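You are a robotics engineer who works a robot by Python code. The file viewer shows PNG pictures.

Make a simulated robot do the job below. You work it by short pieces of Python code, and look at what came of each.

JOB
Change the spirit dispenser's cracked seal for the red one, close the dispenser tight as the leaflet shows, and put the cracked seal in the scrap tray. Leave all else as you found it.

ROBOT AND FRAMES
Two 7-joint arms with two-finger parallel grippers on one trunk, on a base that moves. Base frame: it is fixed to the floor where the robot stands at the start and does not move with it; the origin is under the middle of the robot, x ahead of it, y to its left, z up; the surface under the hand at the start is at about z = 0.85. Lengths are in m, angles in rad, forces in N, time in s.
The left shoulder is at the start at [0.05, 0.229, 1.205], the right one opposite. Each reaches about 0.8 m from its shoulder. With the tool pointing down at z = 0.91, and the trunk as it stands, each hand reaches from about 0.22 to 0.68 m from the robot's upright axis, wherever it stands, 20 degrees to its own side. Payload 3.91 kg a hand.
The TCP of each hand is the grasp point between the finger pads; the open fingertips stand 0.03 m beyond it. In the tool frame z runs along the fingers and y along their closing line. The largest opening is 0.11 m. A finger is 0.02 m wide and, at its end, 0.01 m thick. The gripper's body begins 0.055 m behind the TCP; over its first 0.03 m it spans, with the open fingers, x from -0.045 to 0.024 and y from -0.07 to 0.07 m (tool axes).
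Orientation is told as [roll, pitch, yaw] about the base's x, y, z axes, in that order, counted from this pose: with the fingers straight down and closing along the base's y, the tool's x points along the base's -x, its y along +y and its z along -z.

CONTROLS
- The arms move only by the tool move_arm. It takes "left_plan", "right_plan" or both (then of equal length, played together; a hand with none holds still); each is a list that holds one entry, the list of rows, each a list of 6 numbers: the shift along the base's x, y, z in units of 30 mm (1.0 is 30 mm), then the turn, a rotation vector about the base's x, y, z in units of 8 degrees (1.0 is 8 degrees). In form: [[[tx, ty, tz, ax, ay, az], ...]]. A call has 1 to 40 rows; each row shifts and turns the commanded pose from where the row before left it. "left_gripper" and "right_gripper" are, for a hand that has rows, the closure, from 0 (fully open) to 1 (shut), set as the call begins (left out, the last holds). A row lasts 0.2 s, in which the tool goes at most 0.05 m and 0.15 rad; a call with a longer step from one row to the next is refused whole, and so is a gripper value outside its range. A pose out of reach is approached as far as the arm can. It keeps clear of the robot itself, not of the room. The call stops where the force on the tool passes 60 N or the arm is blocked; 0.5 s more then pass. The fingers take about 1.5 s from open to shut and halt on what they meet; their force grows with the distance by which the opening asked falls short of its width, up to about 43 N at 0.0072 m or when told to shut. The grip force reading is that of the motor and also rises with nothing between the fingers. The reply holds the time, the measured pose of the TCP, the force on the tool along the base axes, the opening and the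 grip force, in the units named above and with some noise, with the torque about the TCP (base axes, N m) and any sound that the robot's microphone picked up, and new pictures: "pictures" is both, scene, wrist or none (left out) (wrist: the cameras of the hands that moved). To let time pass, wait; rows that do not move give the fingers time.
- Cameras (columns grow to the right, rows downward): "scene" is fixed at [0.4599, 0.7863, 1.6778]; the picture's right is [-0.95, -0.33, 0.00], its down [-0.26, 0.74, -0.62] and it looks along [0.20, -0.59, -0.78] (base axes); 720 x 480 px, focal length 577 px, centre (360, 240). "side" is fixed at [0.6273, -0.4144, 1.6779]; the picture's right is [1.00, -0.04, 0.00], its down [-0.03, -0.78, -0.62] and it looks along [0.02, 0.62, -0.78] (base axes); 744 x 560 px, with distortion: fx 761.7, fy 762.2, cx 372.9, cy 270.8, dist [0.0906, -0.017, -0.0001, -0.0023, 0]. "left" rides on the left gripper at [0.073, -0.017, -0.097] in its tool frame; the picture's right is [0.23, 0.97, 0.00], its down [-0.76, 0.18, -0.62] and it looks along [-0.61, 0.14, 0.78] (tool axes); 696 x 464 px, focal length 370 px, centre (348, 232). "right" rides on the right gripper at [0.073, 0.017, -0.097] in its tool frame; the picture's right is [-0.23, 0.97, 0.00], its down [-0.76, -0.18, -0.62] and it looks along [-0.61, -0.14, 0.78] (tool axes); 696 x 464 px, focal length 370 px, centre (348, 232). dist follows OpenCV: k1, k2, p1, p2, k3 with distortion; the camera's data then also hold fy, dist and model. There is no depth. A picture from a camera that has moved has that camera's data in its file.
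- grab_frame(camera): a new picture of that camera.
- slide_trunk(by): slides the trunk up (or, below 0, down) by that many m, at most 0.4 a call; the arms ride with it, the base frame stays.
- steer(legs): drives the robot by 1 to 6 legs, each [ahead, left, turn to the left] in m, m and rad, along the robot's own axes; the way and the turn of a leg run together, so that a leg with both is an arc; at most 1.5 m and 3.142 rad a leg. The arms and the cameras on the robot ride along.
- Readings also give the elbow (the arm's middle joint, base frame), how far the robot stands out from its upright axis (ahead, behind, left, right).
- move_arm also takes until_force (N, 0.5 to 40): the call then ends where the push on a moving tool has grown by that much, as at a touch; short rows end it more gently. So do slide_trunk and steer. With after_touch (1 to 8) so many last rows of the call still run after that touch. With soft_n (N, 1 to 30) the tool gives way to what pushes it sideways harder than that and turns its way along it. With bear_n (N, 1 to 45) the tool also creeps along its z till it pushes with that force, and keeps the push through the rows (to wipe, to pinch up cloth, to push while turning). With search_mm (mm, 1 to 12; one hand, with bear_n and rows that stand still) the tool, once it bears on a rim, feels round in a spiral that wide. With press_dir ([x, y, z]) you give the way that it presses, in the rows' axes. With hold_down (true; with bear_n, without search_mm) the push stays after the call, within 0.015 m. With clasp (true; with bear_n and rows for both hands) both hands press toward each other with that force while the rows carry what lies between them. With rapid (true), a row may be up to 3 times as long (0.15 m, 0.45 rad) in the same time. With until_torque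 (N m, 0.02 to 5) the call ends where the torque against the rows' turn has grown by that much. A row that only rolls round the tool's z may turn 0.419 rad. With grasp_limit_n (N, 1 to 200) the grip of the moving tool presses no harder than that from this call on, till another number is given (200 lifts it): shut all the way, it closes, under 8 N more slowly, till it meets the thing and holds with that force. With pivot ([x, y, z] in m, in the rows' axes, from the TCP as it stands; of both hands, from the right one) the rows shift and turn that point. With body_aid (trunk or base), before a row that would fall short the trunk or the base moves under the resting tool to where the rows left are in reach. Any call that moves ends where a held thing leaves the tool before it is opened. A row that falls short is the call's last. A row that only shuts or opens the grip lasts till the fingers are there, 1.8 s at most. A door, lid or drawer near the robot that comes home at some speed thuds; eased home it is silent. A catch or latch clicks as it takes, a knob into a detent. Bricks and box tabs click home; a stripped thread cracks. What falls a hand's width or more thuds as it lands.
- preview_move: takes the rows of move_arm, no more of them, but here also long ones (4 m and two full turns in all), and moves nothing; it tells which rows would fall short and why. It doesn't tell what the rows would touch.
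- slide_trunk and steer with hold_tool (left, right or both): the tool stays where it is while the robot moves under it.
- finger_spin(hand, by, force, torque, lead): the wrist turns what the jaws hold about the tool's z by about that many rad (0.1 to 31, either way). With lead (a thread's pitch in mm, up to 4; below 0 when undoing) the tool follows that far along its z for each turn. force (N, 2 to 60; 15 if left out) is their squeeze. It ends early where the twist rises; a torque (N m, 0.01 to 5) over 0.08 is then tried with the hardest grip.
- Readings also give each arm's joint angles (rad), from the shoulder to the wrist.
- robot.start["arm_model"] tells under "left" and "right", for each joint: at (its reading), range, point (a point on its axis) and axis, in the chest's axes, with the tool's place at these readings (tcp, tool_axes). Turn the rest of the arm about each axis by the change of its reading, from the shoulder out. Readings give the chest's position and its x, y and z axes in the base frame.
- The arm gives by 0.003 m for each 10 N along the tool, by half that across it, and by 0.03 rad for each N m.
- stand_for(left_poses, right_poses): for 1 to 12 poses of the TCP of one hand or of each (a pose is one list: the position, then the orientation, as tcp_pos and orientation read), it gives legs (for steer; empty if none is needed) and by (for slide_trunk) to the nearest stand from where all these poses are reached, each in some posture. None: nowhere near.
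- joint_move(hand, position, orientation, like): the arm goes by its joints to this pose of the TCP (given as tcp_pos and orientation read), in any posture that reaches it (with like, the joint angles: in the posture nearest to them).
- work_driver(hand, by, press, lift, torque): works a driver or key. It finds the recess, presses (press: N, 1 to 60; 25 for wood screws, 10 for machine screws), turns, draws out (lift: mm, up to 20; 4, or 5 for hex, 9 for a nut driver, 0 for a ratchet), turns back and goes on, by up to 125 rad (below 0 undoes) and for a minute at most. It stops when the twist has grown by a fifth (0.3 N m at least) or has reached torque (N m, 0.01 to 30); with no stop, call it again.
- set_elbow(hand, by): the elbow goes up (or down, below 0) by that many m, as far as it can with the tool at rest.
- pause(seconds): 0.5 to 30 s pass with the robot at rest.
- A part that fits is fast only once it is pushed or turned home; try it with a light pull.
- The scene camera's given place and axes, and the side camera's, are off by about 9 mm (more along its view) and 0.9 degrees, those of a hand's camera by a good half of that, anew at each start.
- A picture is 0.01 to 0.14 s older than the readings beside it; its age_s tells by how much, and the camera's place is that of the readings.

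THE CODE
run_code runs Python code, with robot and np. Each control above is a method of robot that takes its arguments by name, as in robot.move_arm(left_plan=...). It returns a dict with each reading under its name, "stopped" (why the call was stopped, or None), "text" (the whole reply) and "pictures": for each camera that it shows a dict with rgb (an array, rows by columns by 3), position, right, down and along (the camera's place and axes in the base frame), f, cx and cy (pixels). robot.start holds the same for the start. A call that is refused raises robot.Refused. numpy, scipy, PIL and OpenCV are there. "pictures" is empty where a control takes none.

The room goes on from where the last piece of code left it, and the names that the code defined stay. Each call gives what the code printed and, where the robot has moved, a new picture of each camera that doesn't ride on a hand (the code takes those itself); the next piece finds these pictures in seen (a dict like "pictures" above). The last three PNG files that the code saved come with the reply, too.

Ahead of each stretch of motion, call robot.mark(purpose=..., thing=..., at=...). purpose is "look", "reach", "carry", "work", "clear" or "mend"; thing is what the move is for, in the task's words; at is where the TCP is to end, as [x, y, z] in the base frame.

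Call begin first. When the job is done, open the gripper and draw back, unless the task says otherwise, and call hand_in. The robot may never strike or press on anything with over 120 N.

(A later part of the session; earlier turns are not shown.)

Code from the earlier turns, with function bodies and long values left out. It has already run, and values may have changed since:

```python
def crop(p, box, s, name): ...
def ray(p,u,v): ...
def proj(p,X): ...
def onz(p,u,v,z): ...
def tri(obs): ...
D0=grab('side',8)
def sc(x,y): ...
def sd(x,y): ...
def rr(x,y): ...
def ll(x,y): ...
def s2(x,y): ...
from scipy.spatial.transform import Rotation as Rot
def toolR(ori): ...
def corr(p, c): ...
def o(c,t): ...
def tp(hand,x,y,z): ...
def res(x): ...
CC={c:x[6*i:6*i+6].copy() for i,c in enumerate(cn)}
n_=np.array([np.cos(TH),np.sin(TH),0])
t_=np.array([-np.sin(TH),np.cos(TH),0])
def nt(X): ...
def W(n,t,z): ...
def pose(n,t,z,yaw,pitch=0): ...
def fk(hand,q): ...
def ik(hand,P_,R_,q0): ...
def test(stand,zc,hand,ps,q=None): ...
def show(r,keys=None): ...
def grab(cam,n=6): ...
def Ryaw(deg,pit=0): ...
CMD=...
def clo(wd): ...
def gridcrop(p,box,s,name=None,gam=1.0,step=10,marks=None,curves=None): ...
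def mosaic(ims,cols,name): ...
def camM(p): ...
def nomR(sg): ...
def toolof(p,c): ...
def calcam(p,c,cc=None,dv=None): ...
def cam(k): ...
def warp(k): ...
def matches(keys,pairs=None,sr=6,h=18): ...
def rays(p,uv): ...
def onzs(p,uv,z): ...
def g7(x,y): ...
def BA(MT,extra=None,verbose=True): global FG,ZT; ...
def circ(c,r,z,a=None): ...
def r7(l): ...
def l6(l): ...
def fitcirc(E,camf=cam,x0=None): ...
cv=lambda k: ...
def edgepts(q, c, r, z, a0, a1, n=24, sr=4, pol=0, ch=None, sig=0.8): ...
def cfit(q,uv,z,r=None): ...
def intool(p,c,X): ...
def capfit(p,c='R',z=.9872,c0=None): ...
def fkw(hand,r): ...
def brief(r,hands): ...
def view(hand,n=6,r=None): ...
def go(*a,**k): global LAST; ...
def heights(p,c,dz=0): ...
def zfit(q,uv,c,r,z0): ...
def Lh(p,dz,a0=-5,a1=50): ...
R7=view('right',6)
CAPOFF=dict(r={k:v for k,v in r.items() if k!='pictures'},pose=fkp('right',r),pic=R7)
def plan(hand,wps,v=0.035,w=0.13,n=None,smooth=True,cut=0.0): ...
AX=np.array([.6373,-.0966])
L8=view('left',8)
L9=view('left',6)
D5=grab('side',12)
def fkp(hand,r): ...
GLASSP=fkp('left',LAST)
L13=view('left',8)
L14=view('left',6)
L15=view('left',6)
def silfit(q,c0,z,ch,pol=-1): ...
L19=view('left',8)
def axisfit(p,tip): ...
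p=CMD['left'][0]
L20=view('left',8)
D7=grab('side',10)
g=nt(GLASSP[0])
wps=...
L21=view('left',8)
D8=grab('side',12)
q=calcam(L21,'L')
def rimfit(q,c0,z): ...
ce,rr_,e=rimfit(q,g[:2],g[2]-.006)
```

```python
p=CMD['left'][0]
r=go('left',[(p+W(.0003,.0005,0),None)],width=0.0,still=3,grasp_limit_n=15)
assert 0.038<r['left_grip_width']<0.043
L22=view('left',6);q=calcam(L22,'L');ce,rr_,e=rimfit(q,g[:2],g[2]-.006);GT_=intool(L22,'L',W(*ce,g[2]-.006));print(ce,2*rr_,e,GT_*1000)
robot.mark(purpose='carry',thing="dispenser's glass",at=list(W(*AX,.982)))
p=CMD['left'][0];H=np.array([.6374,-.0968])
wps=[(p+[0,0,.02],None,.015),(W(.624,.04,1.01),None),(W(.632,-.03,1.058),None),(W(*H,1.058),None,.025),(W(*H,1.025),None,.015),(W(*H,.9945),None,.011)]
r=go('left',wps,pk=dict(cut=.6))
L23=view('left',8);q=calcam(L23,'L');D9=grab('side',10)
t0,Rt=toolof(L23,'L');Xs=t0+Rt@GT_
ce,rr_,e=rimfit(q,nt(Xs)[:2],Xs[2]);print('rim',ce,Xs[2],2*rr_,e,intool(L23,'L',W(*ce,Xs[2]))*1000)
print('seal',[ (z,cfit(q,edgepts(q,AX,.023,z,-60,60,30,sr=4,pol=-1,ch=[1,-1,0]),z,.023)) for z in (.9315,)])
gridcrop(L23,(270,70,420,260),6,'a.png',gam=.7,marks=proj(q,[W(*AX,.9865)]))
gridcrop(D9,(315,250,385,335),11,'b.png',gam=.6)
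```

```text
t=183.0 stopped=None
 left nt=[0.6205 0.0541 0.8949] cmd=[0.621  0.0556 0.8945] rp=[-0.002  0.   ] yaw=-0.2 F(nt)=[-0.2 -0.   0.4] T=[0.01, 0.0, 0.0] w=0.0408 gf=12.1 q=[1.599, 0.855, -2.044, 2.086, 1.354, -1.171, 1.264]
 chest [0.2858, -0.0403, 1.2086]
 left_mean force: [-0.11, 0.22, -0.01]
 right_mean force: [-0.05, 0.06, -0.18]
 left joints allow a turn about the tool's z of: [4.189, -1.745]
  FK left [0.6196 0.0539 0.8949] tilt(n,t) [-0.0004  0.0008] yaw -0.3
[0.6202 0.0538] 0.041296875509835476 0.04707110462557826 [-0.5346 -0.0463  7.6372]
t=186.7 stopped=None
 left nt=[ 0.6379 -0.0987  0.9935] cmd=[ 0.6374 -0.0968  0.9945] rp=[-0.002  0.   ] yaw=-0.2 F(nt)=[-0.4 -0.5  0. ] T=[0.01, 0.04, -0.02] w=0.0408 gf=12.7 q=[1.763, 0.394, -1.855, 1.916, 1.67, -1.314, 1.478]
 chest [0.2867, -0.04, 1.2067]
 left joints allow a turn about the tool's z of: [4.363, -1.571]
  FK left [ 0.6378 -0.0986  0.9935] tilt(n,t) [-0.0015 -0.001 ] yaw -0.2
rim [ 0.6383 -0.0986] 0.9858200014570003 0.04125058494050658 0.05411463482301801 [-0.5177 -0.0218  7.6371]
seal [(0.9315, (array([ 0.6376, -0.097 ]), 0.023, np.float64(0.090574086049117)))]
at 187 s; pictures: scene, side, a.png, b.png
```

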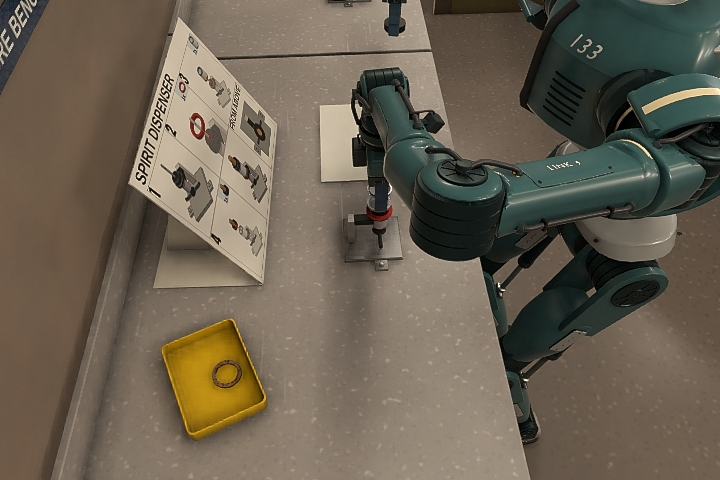

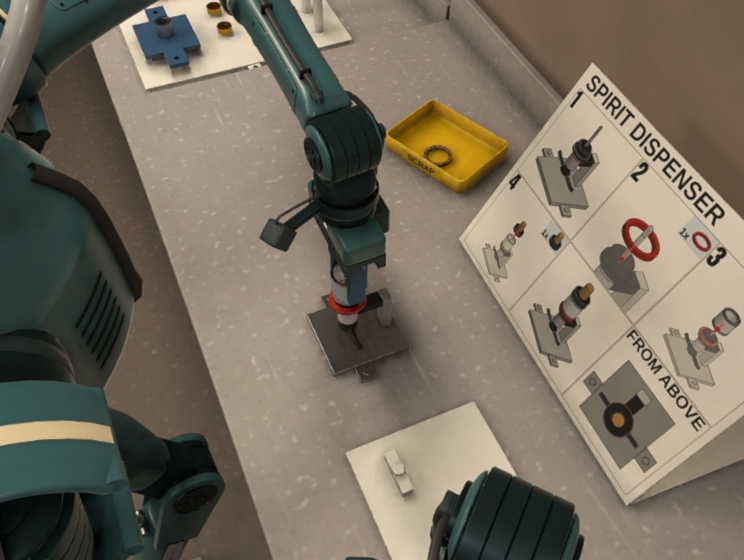

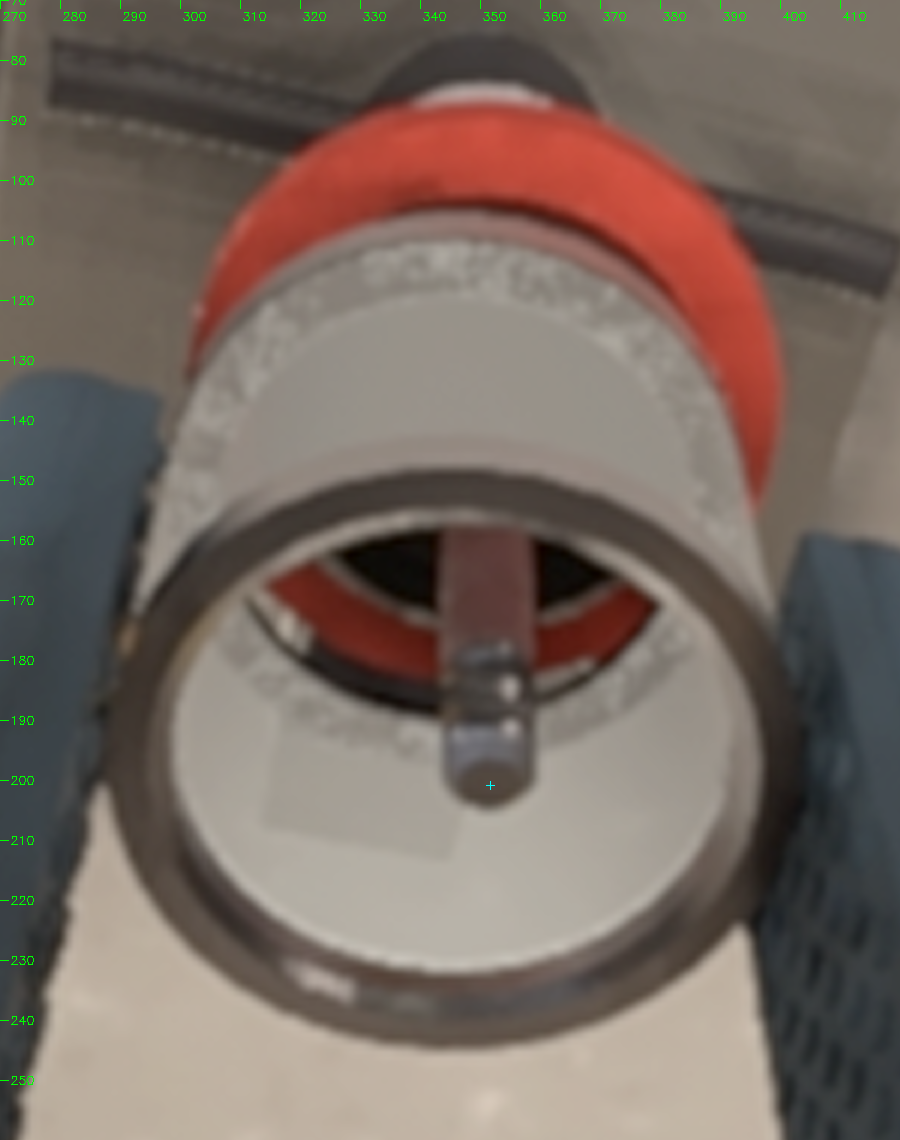

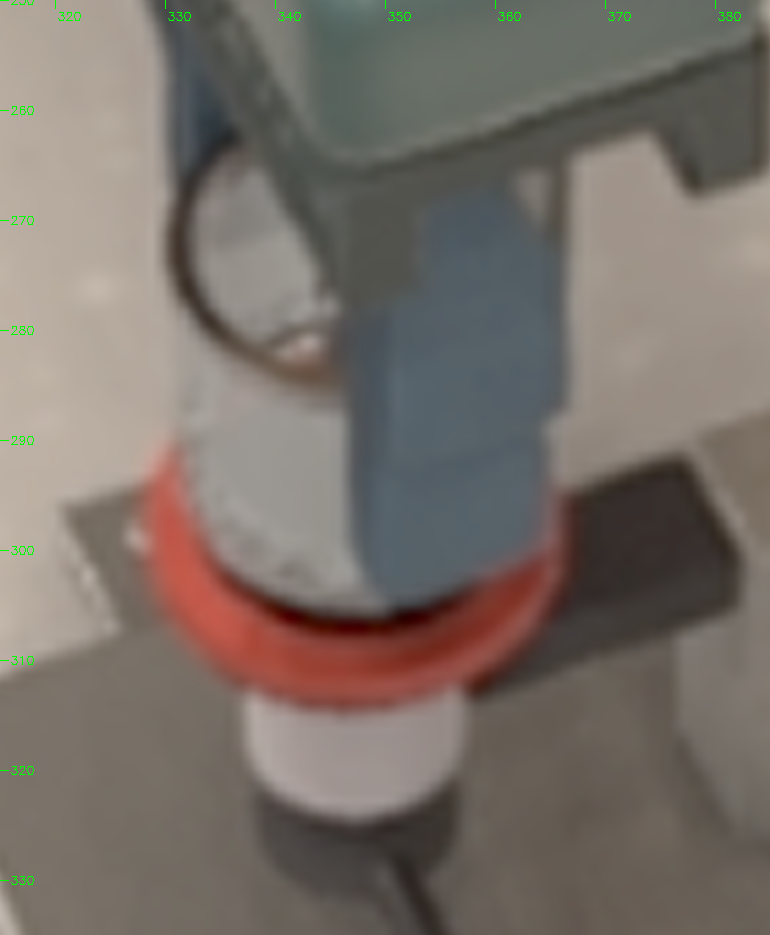

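```python
p=CMD['left'][0]
r=go('left',[(p+W(-.0010,.0017,-.003),None,.002),(p+W(-.0010,.0017,-.016),None,.0025)],pk=dict(smooth=False),until_force=4)
L24=view('left',8);D10=grab('side',10)
mosaic([gridcrop(L24,(270,80,420,260),5,gam=.7),gridcrop(L9,(270,80,420,260),5,gam=.7)],2,'a.png')
gridcrop(D10,(315,250,385,335),11,'b.png',gam=.6)
```

```text
t=188.8 stopped=stopped in row 7 (left hand): the force on the tool changed by as much as was asked; the commanded pose now lies on the row's line, as far along as the tool got
 left nt=[ 0.6378 -0.0961  0.9823] cmd=[ 0.6378 -0.0961  0.9823] rp=[0. 0.] yaw=-0.2 F(nt)=[-0.4  0.7  0.2] T=[0.04, 0.0, 0.0] w=0.0408 gf=12.8 q=[1.761, 0.394, -1.887, 1.922, 1.658, -1.285, 1.482]
 chest [0.2876, -0.0395, 1.205]
 left joints allow a turn about the tool's z of: [4.363, -1.571]
 stopped in row 7 (left hand): the force on the tool changed by as much as was asked; the commanded pose now lies on the row's line, as far along as the tool got
  FK left [ 0.6363 -0.0958  0.9818] tilt(n,t) [0.    0.001] yaw -0.2
at 189 s; pictures: scene, side, a.png, b.png
```

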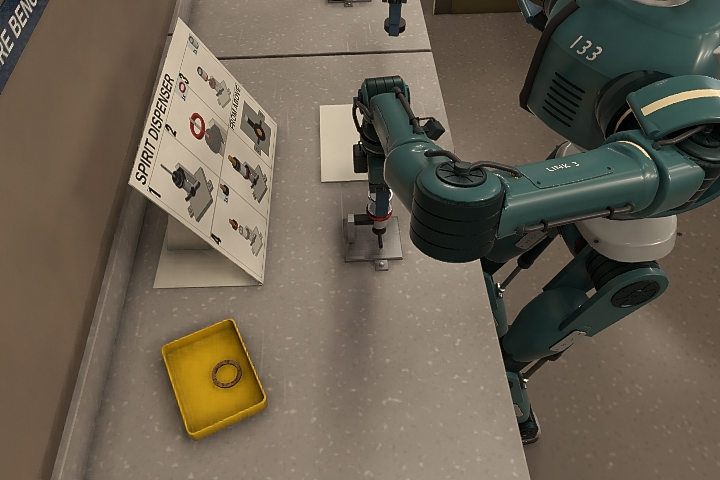

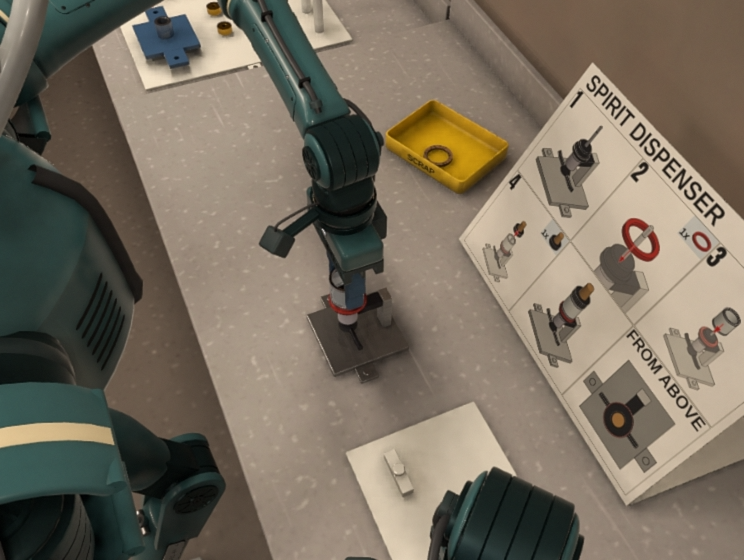

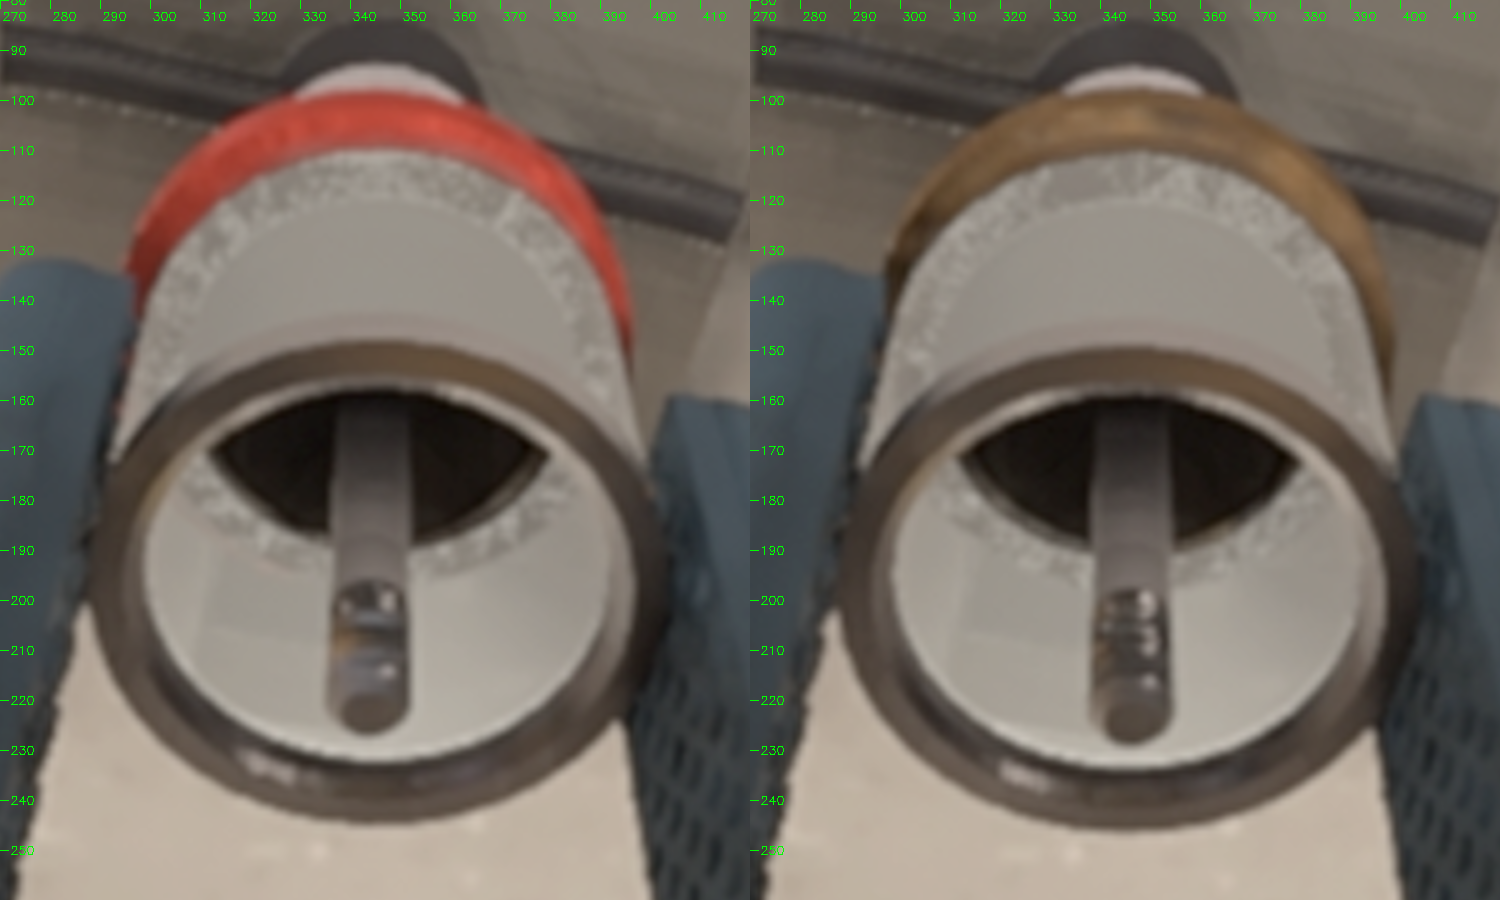

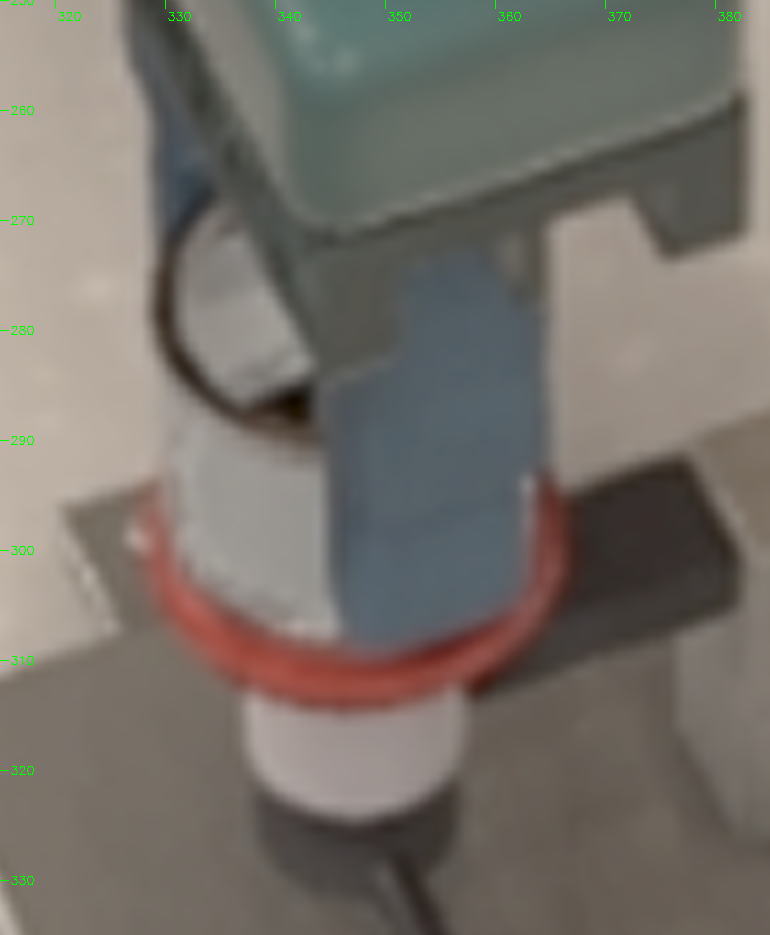

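```python
CMD['left'][0]=W(.6364,-.0955,.982)
LP=W(.598,.10,1.135)
robot.mark(purpose='clear',thing="dispenser's glass",at=list(LP))
r=go('left',[],width=0.058,still=1)
CAPOFF['pose']=fkp('right',CAPOFF['r']);co=nt(CAPOFF['pose'][0]);print('capoff',co)
lw=[(W(.6364,-.0955,1.005),None,.014),(W(.6364,-.0955,1.042),None,.03),(W(.62,0,1.095),None),(LP,Ryaw(-4))]
rw=[(W(.62,-.22,1.065),Ryaw(42)),(W(co[0],co[1]-.0005,1.06),Ryaw(61),.025),(W(co[0],co[1]-.0005,1.029),None,.009)]
lr,le=plan('left',lw,cut=.7);rr2,re=plan('right',rw,cut=.7)
rr2=[[0.]*6]*3+rr2;N=max(len(lr),len(rr2));lr+=[[0.]*6]*(N-len(lr));rr2+=[[0.]*6]*(N-len(rr2))
pl=CMD['left'][0]+np.cumsum(np.array(lr)[:,:3],0)*.03;pr=CMD['right'][0]+np.cumsum(np.array(rr2)[:,:3],0)*.03
print(N,np.round(np.linalg.norm(pl-pr,axis=1),2))
t=robot.preview_move(left_plan=[lr],right_plan=[rr2])['text'];print(t)
assert 'every row is in reach' in t
robot.mark(purpose='carry',thing="spirit dispenser's cap",at=list(W(co[0],co[1],1.01)))
r=robot.move_arm(left_plan=[lr],right_plan=[rr2]);LAST=r
CMD['left']=list(le);CMD['right']=list(re);brief(r,['left','right'])
R9=view('right',8);L25=view('left',8);D11=grab('side',10)
mosaic([gridcrop(R9,(260,50,430,280),4.5,gam=.6),gridcrop(R7,(260,50,430,280),4.5,gam=.6)],2,'a.png')
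gridcrop(L25,(0,0,200,160),6,'b.png',gam=.6)
gridcrop(D11,(310,230,390,335),9,'c.png',gam=.6)
```

```text
t=189.6 stopped=None
 left nt=[ 0.6378 -0.0961  0.9823] cmd=[ 0.6364 -0.0955  0.982 ] rp=[0. 0.] yaw=-0.2 F(nt)=[0.1 0.1 0.4] T=[-0.02, -0.01, 0.0] w=0.0579 gf=0.0 q=[1.761, 0.394, -1.887, 1.922, 1.658, -1.285, 1.482]
 chest [0.2877, -0.0395, 1.2051]
 left_mean force: [0.0, -0.02, 0.07]
 right_mean force: [0.07, -0.11, -0.1]
 left joints allow a turn about the tool's z of: [4.363, -1.571]
  FK left [ 0.6363 -0.0958  0.9818] tilt(n,t) [0.    0.001] yaw -0.2
capoff [ 0.6372 -0.0955  1.0136]
22 [0.42 0.42 0.42 0.41 0.4  0.39 0.39 0.38 0.38 0.37 0.36 0.34 0.31 0.29
 0.27 0.25 0.23 0.22 0.22 0.22 0.22 0.23]
every row is in reach
t=194.5 stopped=None
 left nt=[0.5947 0.1016 1.1326] cmd=[0.598 0.1   1.135] rp=[ 0.002 -0.004] yaw=-4.0 F(nt)=[-0.1  0.6 -0.6] T=[-0.02, 0.01, 0.01] w=0.0579 gf=0.0 q=[2.091, 1.103, -1.721, 2.189, 1.941, -1.693, 1.019]
 right nt=[ 0.6349 -0.0976  1.0303] cmd=[ 0.6372 -0.096   1.029 ] rp=[0.006 0.001] yaw=61.1 F(nt)=[-0.  -0.1 -0.9] T=[-0.02, 0.0, 0.02] w=0.0431 gf=41.2 q=[1.496, 0.148, -1.445, 1.71, -1.621, 1.691, -2.651]
 chest [0.2872, -0.0405, 1.2046]
 left joints allow a turn about the tool's z of: [4.014, -2.094]
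 right joints allow a turn about the tool's z of: [5.585, -0.349]
  FK left [0.5949 0.1016 1.1334] tilt(n,t) [ 0.0016 -0.0022] yaw -4.0
  FK right [ 0.6357 -0.0976  1.03  ] tilt(n,t) [0.0083 0.0006] yaw 61.1
at 194 s; pictures: scene, side, a.png, b.png, c.png
```

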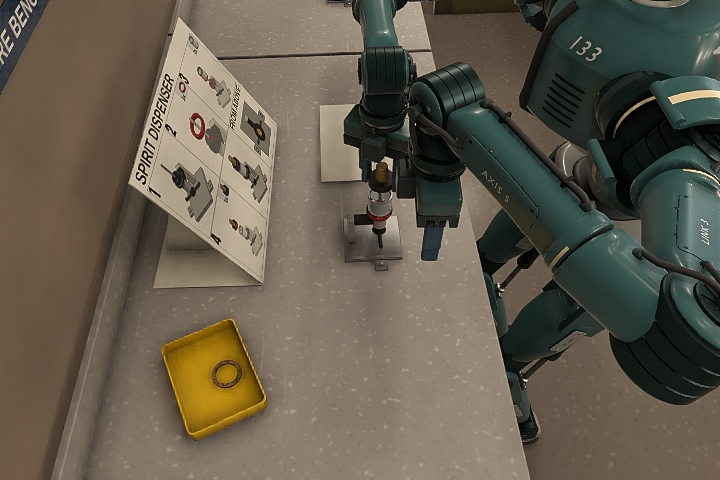

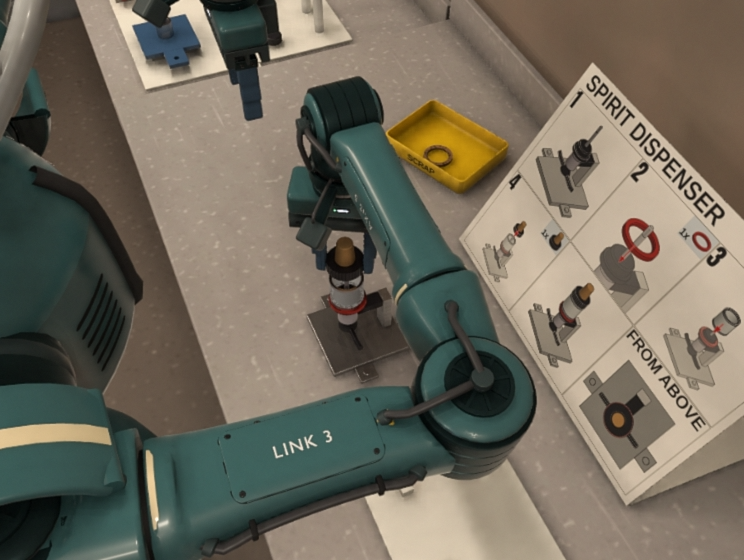

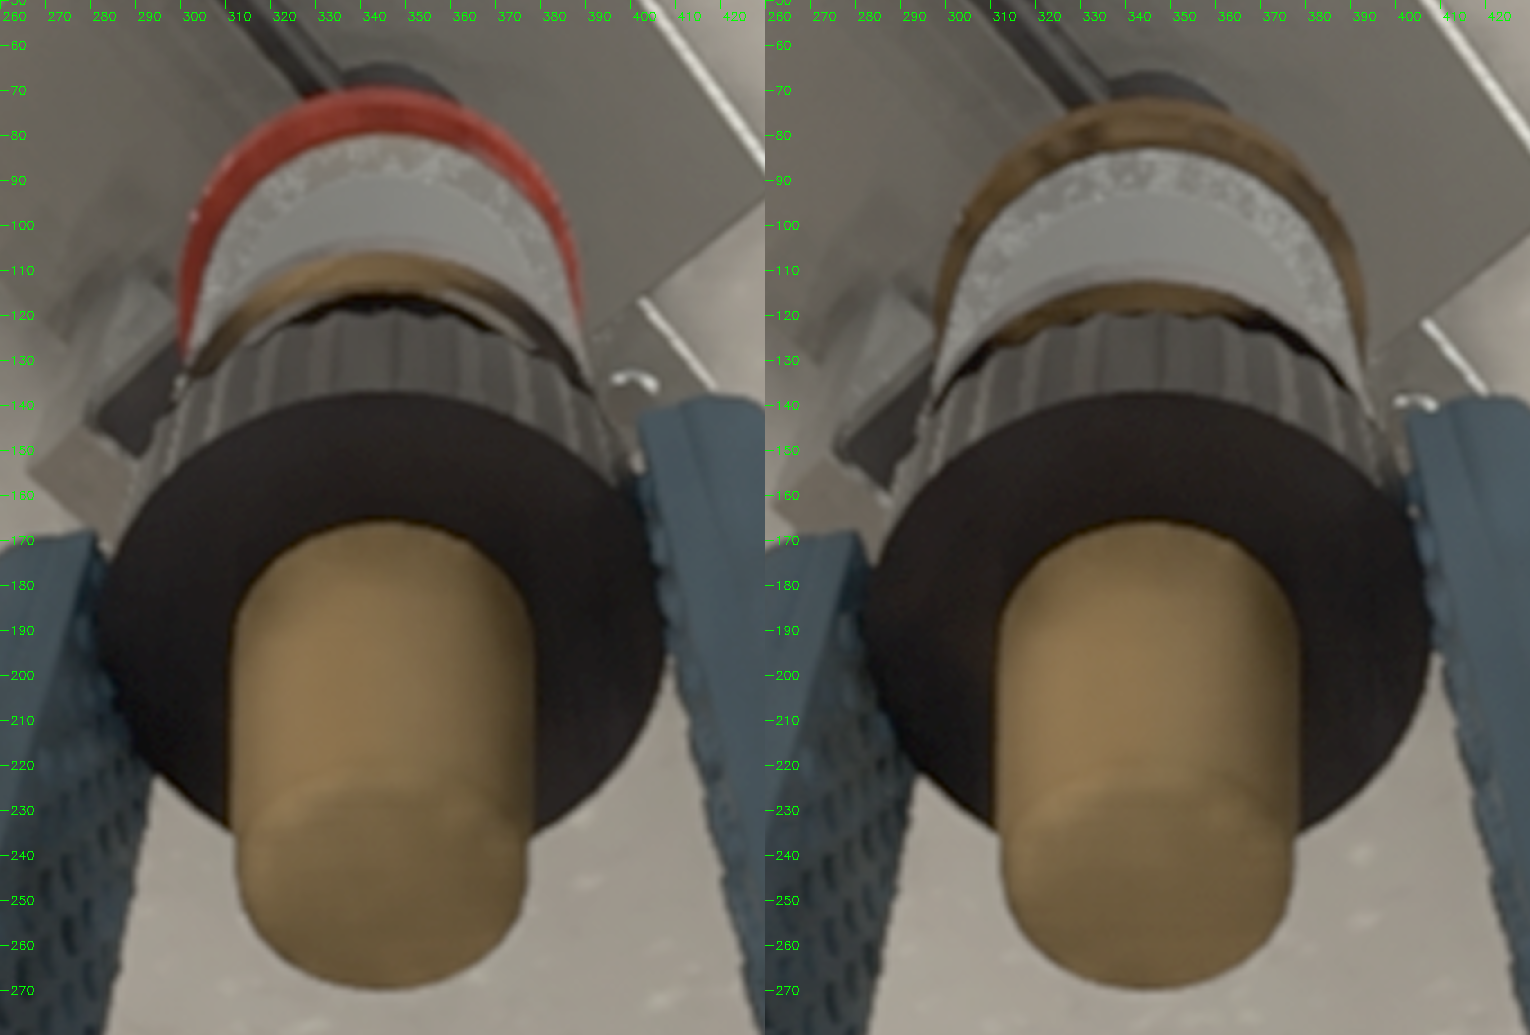

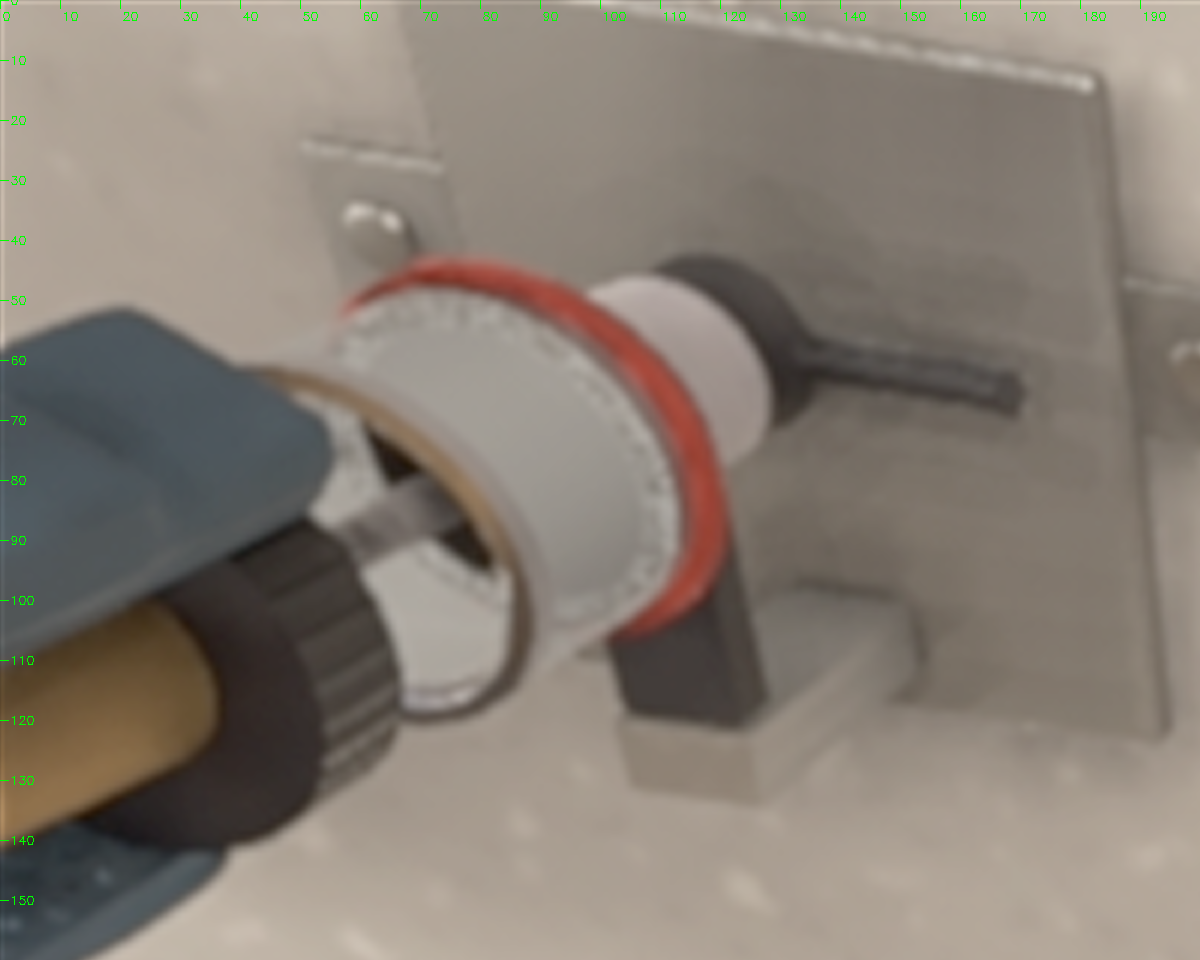

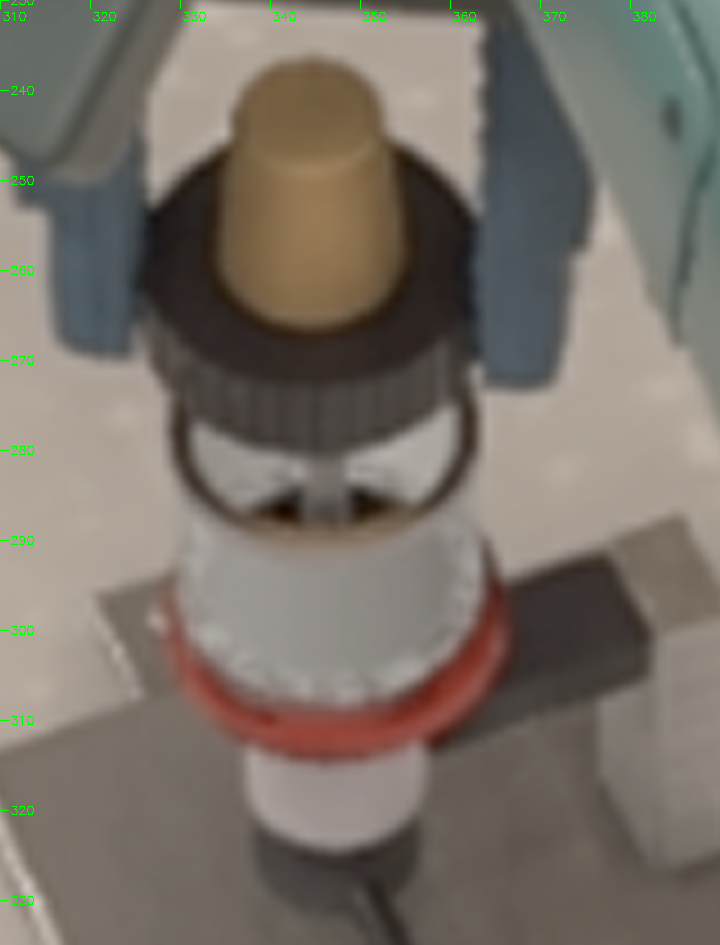

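```python
R7['cmd']=CAPOFF['pose']
for p,ch in ((R7,[1,0,-1]),(R9,[1,-1,0])):
    q=calcam(p,'R');t0,Rt=toolof(p,'R')
    s_=cfit(q,edgepts(q,AX,.023,.9315,-70,70,30,sr=4,pol=-1,ch=ch),.9315,.023)
    v_=cfit(q,edgepts(q,AX,.0125,.885,-25,25,20,sr=5,pol=1),.885,.0125)
    Xc=t0+Rt@np.array([0,0,.0168]);ce,rr_,e,n=capfit(p,z=Xc[2],c0=nt(Xc)[:2])
    print('tcp',nt(t0),'seal',s_[0],'hub',v_[0],'cap',ce,2*rr_,'mouth',nt(W(*ce,Xc[2])+Rt[:,2]*.016))
Dc=corr(D11,CC['D']);D0c=corr(D0,CC['D'])
for q,z in ((D0c,.9882),(Dc,1.0132)):
    uv=edgepts(q,AX,.0114,z,-80,80,30,sr=3,pol=-1,ch=[1,0,-1]);print('side cork',cfit(q,uv,z,.0114))
q=calcam(L25,'L')
print('left seal',cfit(q,edgepts(q,AX,.023,.9315,-70,70,30,sr=4,pol=-1,ch=[1,-1,0]),.9315,.023))
print('left cork',cfit(q,edgepts(q,AX,.0114,1.0132,-20,80,30,sr=5,pol=-1,ch=[1,0,-1]),1.0132,.0114))
```

```text
tcp [ 0.6372 -0.0955  1.0136] seal [ 0.6366 -0.0965] hub [ 0.636 -0.098] cap [ 0.6368 -0.0959] 0.043567322035389974 mouth [ 0.6368 -0.0959  0.9808]
tcp [ 0.6357 -0.0976  1.03  ] seal [ 0.6376 -0.0963] hub [ 0.6363 -0.0973] cap [ 0.6353 -0.0979] 0.04359873506587278 mouth [ 0.6351 -0.0978  0.9972]
side cork (array([ 0.6374, -0.0965]), 0.0114, np.float64(0.0161239776609581))
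side cork (array([ 0.6353, -0.099 ]), 0.0114, np.float64(0.17420062011543752))
left seal (array([ 0.6377, -0.0967]), 0.023, np.float64(0.0614313074673422))
left cork (array([ 0.6356, -0.0967]), 0.0114, np.float64(0.23970077243742546))
at 194 s; pictures: none, as the robot has not moved
```

```python
p,R=CMD['right'];Rn=Rot.from_rotvec(-0.005*n_).as_matrix()@R
d=W(.0018,.0014,0)
r=go('right',[(p+d+[0,0,-.004],Rn,.0015),(p+d+[0,0,-.024],None,.003)],pk=dict(smooth=False),until_force=4)
R10=view('right',6);L26=view('left',6);D12=grab('side',8)
gridcrop(R10,(260,50,430,280),4,'a.png',gam=.6)
gridcrop(L26,(0,0,200,160),5,'b.png',gam=.6)
```

```text
t=196.4 stopped=stopped in row 7 (right hand): the force on the tool changed by as much as was asked; the commanded pose now lies on the row's line, as far along as the tool got
 right nt=[ 0.6394 -0.0948  1.0183] cmd=[ 0.6394 -0.0948  1.0183] rp=[0.004 0.009] yaw=61.2 F(nt)=[ 0.3 -0.6  0.4] T=[0.0, 0.0, -0.02] w=0.0431 gf=41.8 q=[1.485, 0.134, -1.464, 1.688, -1.639, 1.681, -2.66]
 chest [0.2871, -0.0405, 1.2045]
 right joints allow a turn about the tool's z of: [5.76, -0.349]
 stopped in row 7 (right hand): the force on the tool changed by as much as was asked; the commanded pose now lies on the row's line, as far along as the tool got
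  FK right [ 0.6385 -0.0945  1.0192] tilt(n,t) [0.0021 0.0078] yaw 61.1
at 196 s; pictures: scene, side, a.png, b.png
```

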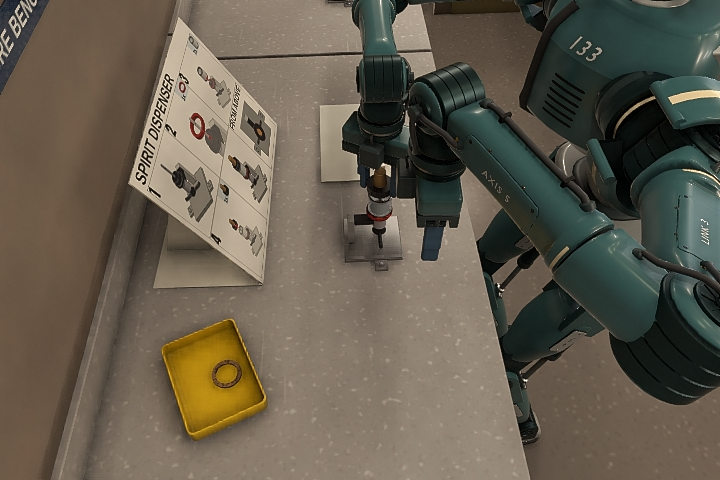

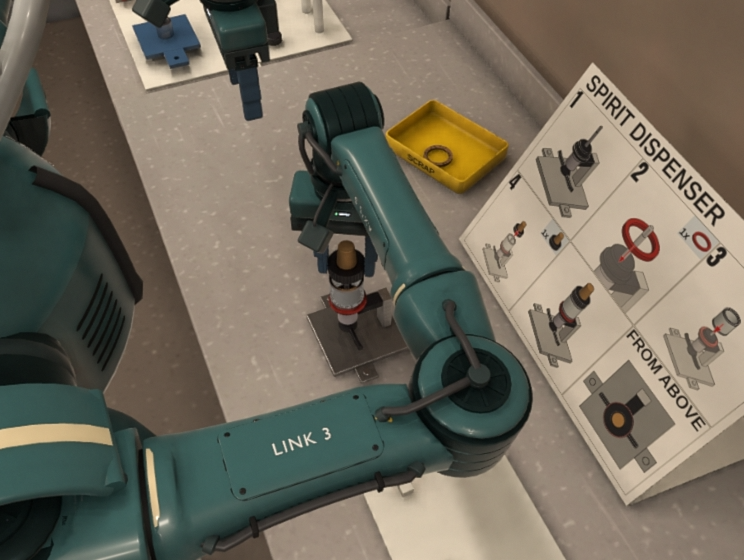

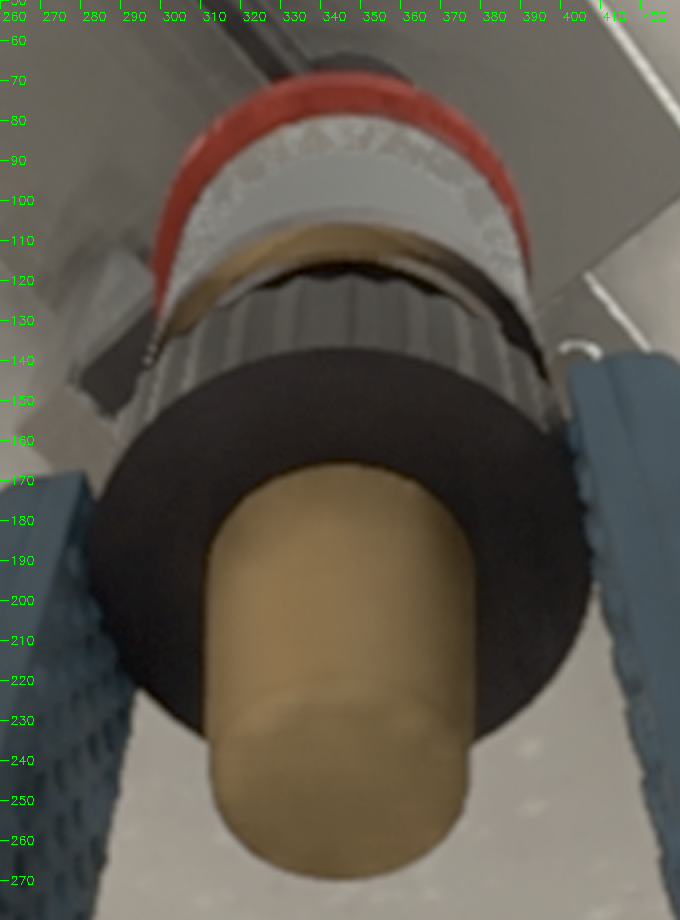

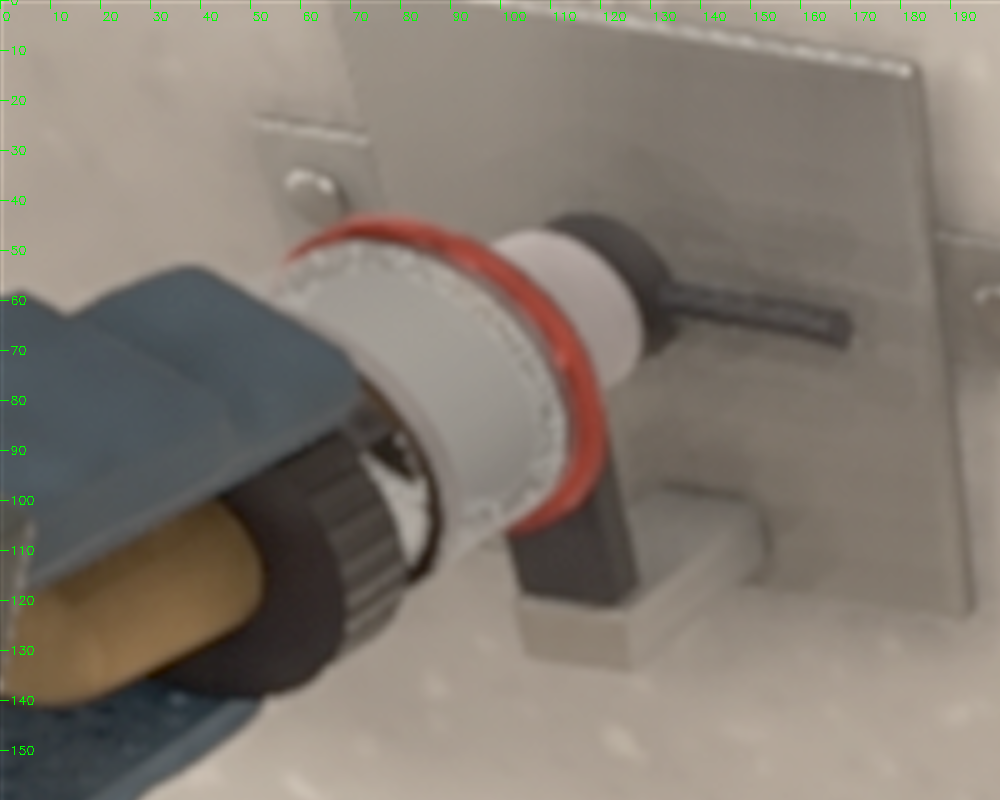

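```python
def capoff(p,pl=None,pd=None):
    q=calcam(p,'R');t0,Rt=toolof(p,'R')
    s_=cfit(q,edgepts(q,AX,.023,.9315,-70,70,30,sr=5,pol=-1,ch=[1,-1,0]),.9315,.023)
    Xc=t0+Rt@np.array([0,0,.0168]);ce,rr_,e,n=capfit(p,z=Xc[2],c0=nt(Xc)[:2])
    print('tcp',nt(t0),'seal',s_[0],'cap',ce,2*rr_,'mouth',nt(W(*ce,Xc[2])+Rt[:,2]*.014))
    if pd is not None:
        q=corr(pd,CC['D']);print('side cork',cfit(q,edgepts(q,ce,.0114,Xc[2],-80,80,30,sr=3,pol=-1,ch=[1,0,-1]),Xc[2],.0114))
    if pl is not None:
        q=calcam(pl,'L');print('left seal',cfit(q,edgepts(q,AX,.023,.9315,-70,70,30,sr=4,pol=-1,ch=[1,-1,0]),.9315,.023)[0],'cork',cfit(q,edgepts(q,ce,.0114,Xc[2],-10,80,30,sr=5,pol=-1,ch=[1,0,-1]),Xc[2],.0114))
capoff(R10,L26,D12)
```

```text
tcp [ 0.6385 -0.0945  1.0192] seal [ 0.6376 -0.0963] cap [ 0.6381 -0.095 ] 0.04349033142042046 mouth [ 0.638  -0.0951  0.9884]
side cork (array([ 0.6384, -0.0956]), 0.0114, np.float64(0.1079071338696393))
left seal [ 0.6378 -0.0967] cork (array([ 0.6396, -0.0938]), 0.0114, np.float64(0.17672337228553764))
at 196 s; pictures: none, as the robot has not moved
```

```python
CMD['right'][0]=W(.6390,-.0946,1.019)
p,R=CMD['right'];Rn=Rot.from_rotvec(-0.004*t_).as_matrix()@R
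d=W(-.0013,-.0014,0)
r=go('right',[(p+d+[0,0,.0003],Rn,.001),(p+d+[0,0,-.014],None,.002)],pk=dict(smooth=False),until_force=5)
R11=view('right',6);L27=view('left',6);D13=grab('side',8)
capoff(R11,L27,D13)
gridcrop(L27,(0,0,200,160),5,'b.png',gam=.6)
```

```text
t=199.0 stopped=stopped in row 10 (right hand): the force on the tool changed by as much as was asked; the commanded pose now lies on the row's line, as far along as the tool got
 right nt=[ 0.6379 -0.0962  1.0092] cmd=[ 0.6379 -0.0962  1.0092] rp=[0.004 0.007] yaw=61.2 F(nt)=[0.4 0.2 0.7] T=[0.04, 0.01, -0.01] w=0.0431 gf=41.5 q=[1.47, 0.141, -1.478, 1.696, -1.655, 1.665, -2.658]
 chest [0.2872, -0.0404, 1.2045]
 right joints allow a turn about the tool's z of: [5.76, -0.349]
 stopped in row 10 (right hand): the force on the tool changed by as much as was asked; the commanded pose now lies on the row's line, as far along as the tool got
  FK right [ 0.6377 -0.0959  1.0099] tilt(n,t) [0.0028 0.0062] yaw 61.0
tcp [ 0.6377 -0.0959  1.0099] seal [ 0.638  -0.0964] cap [ 0.6373 -0.0964] 0.04357590910796933 mouth [ 0.6372 -0.0965  0.9791]
side cork (array([ 0.6371, -0.0973]), 0.0114, np.float64(0.143957162866761))
left seal [ 0.6377 -0.0967] cork (array([ 0.6373, -0.0954]), 0.0114, np.float64(0.1508533961441169))
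at 199 s; pictures: scene, side, b.png
```

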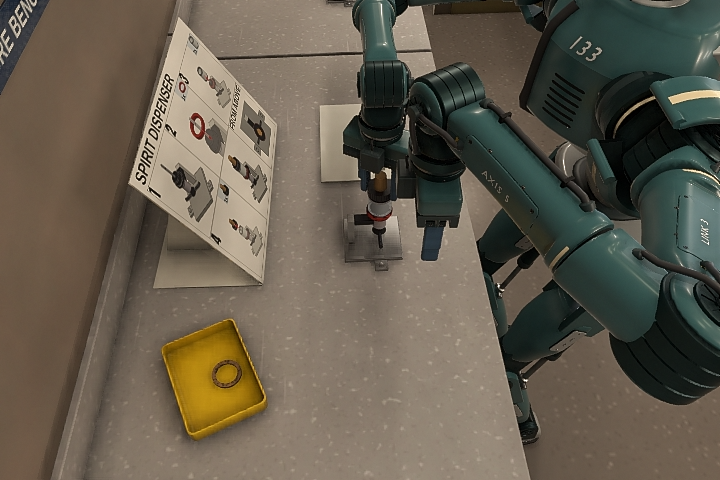

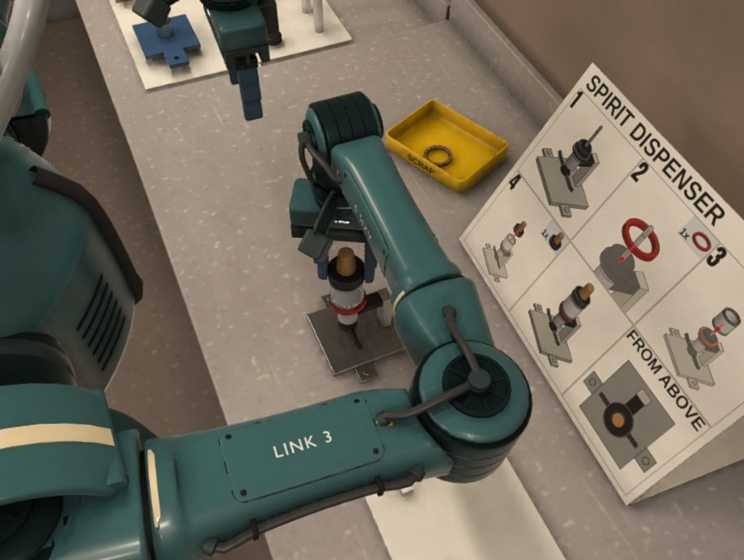

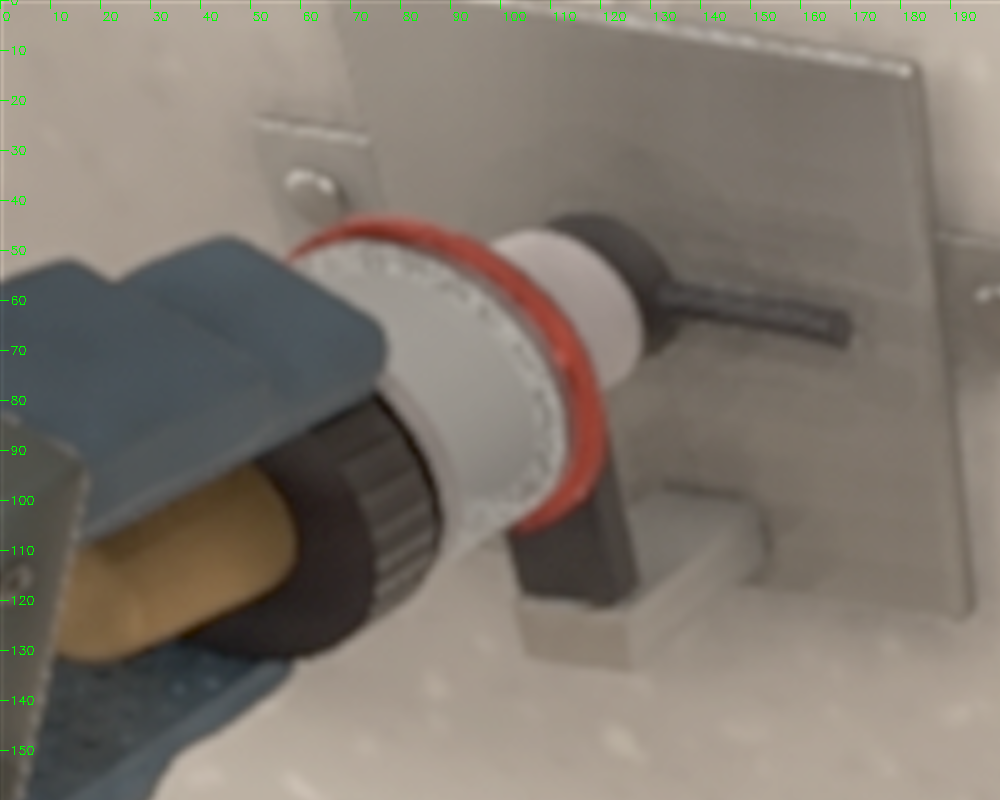

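```python
robot.mark(purpose='work',thing="spirit dispenser's cap",at=list(W(*AX,1.005)))
ang=np.array([8,14]+[18]*13+[14,8],float);print(ang.sum())
rows=[[0,0,0,0,0,float(-a/8)] for a in ang]
t=robot.preview_move(right_plan=[rows])['text'];print(t)
assert 'every row is in reach' in t
r=robot.move_arm(right_plan=[rows],bear_n=5,until_torque=0.5);LAST=r;brief(r,['right'])
R12=view('right',6);L28=view('left',6);D14=grab('side',8)
gridcrop(R12,(260,50,430,280),4,'a.png',gam=.6)
gridcrop(L28,(0,0,200,160),5,'b.png',gam=.6)
```

```text
278.0
every row is in reach
t=202.8 stopped=None
 right nt=[ 0.6372 -0.0953  1.0091] cmd=[ 0.6379 -0.0962  1.0092] rp=[0.001 0.005] yaw=143.2 F(nt)=[-1.8  1.   4.6] T=[-0.01, 0.0, -0.01] w=0.0431 gf=41.1 q=[1.309, 0.115, -1.316, 1.703, -1.808, 1.826, 2.168]
 chest [0.2867, -0.0406, 1.2046]
 right joints allow a turn about the tool's z of: [0.873, -5.061]
  FK right [ 0.6371 -0.0965  1.0089] tilt(n,t) [0.0043 0.0044] yaw 143.2
at 203 s; pictures: scene, side, a.png, b.png
```

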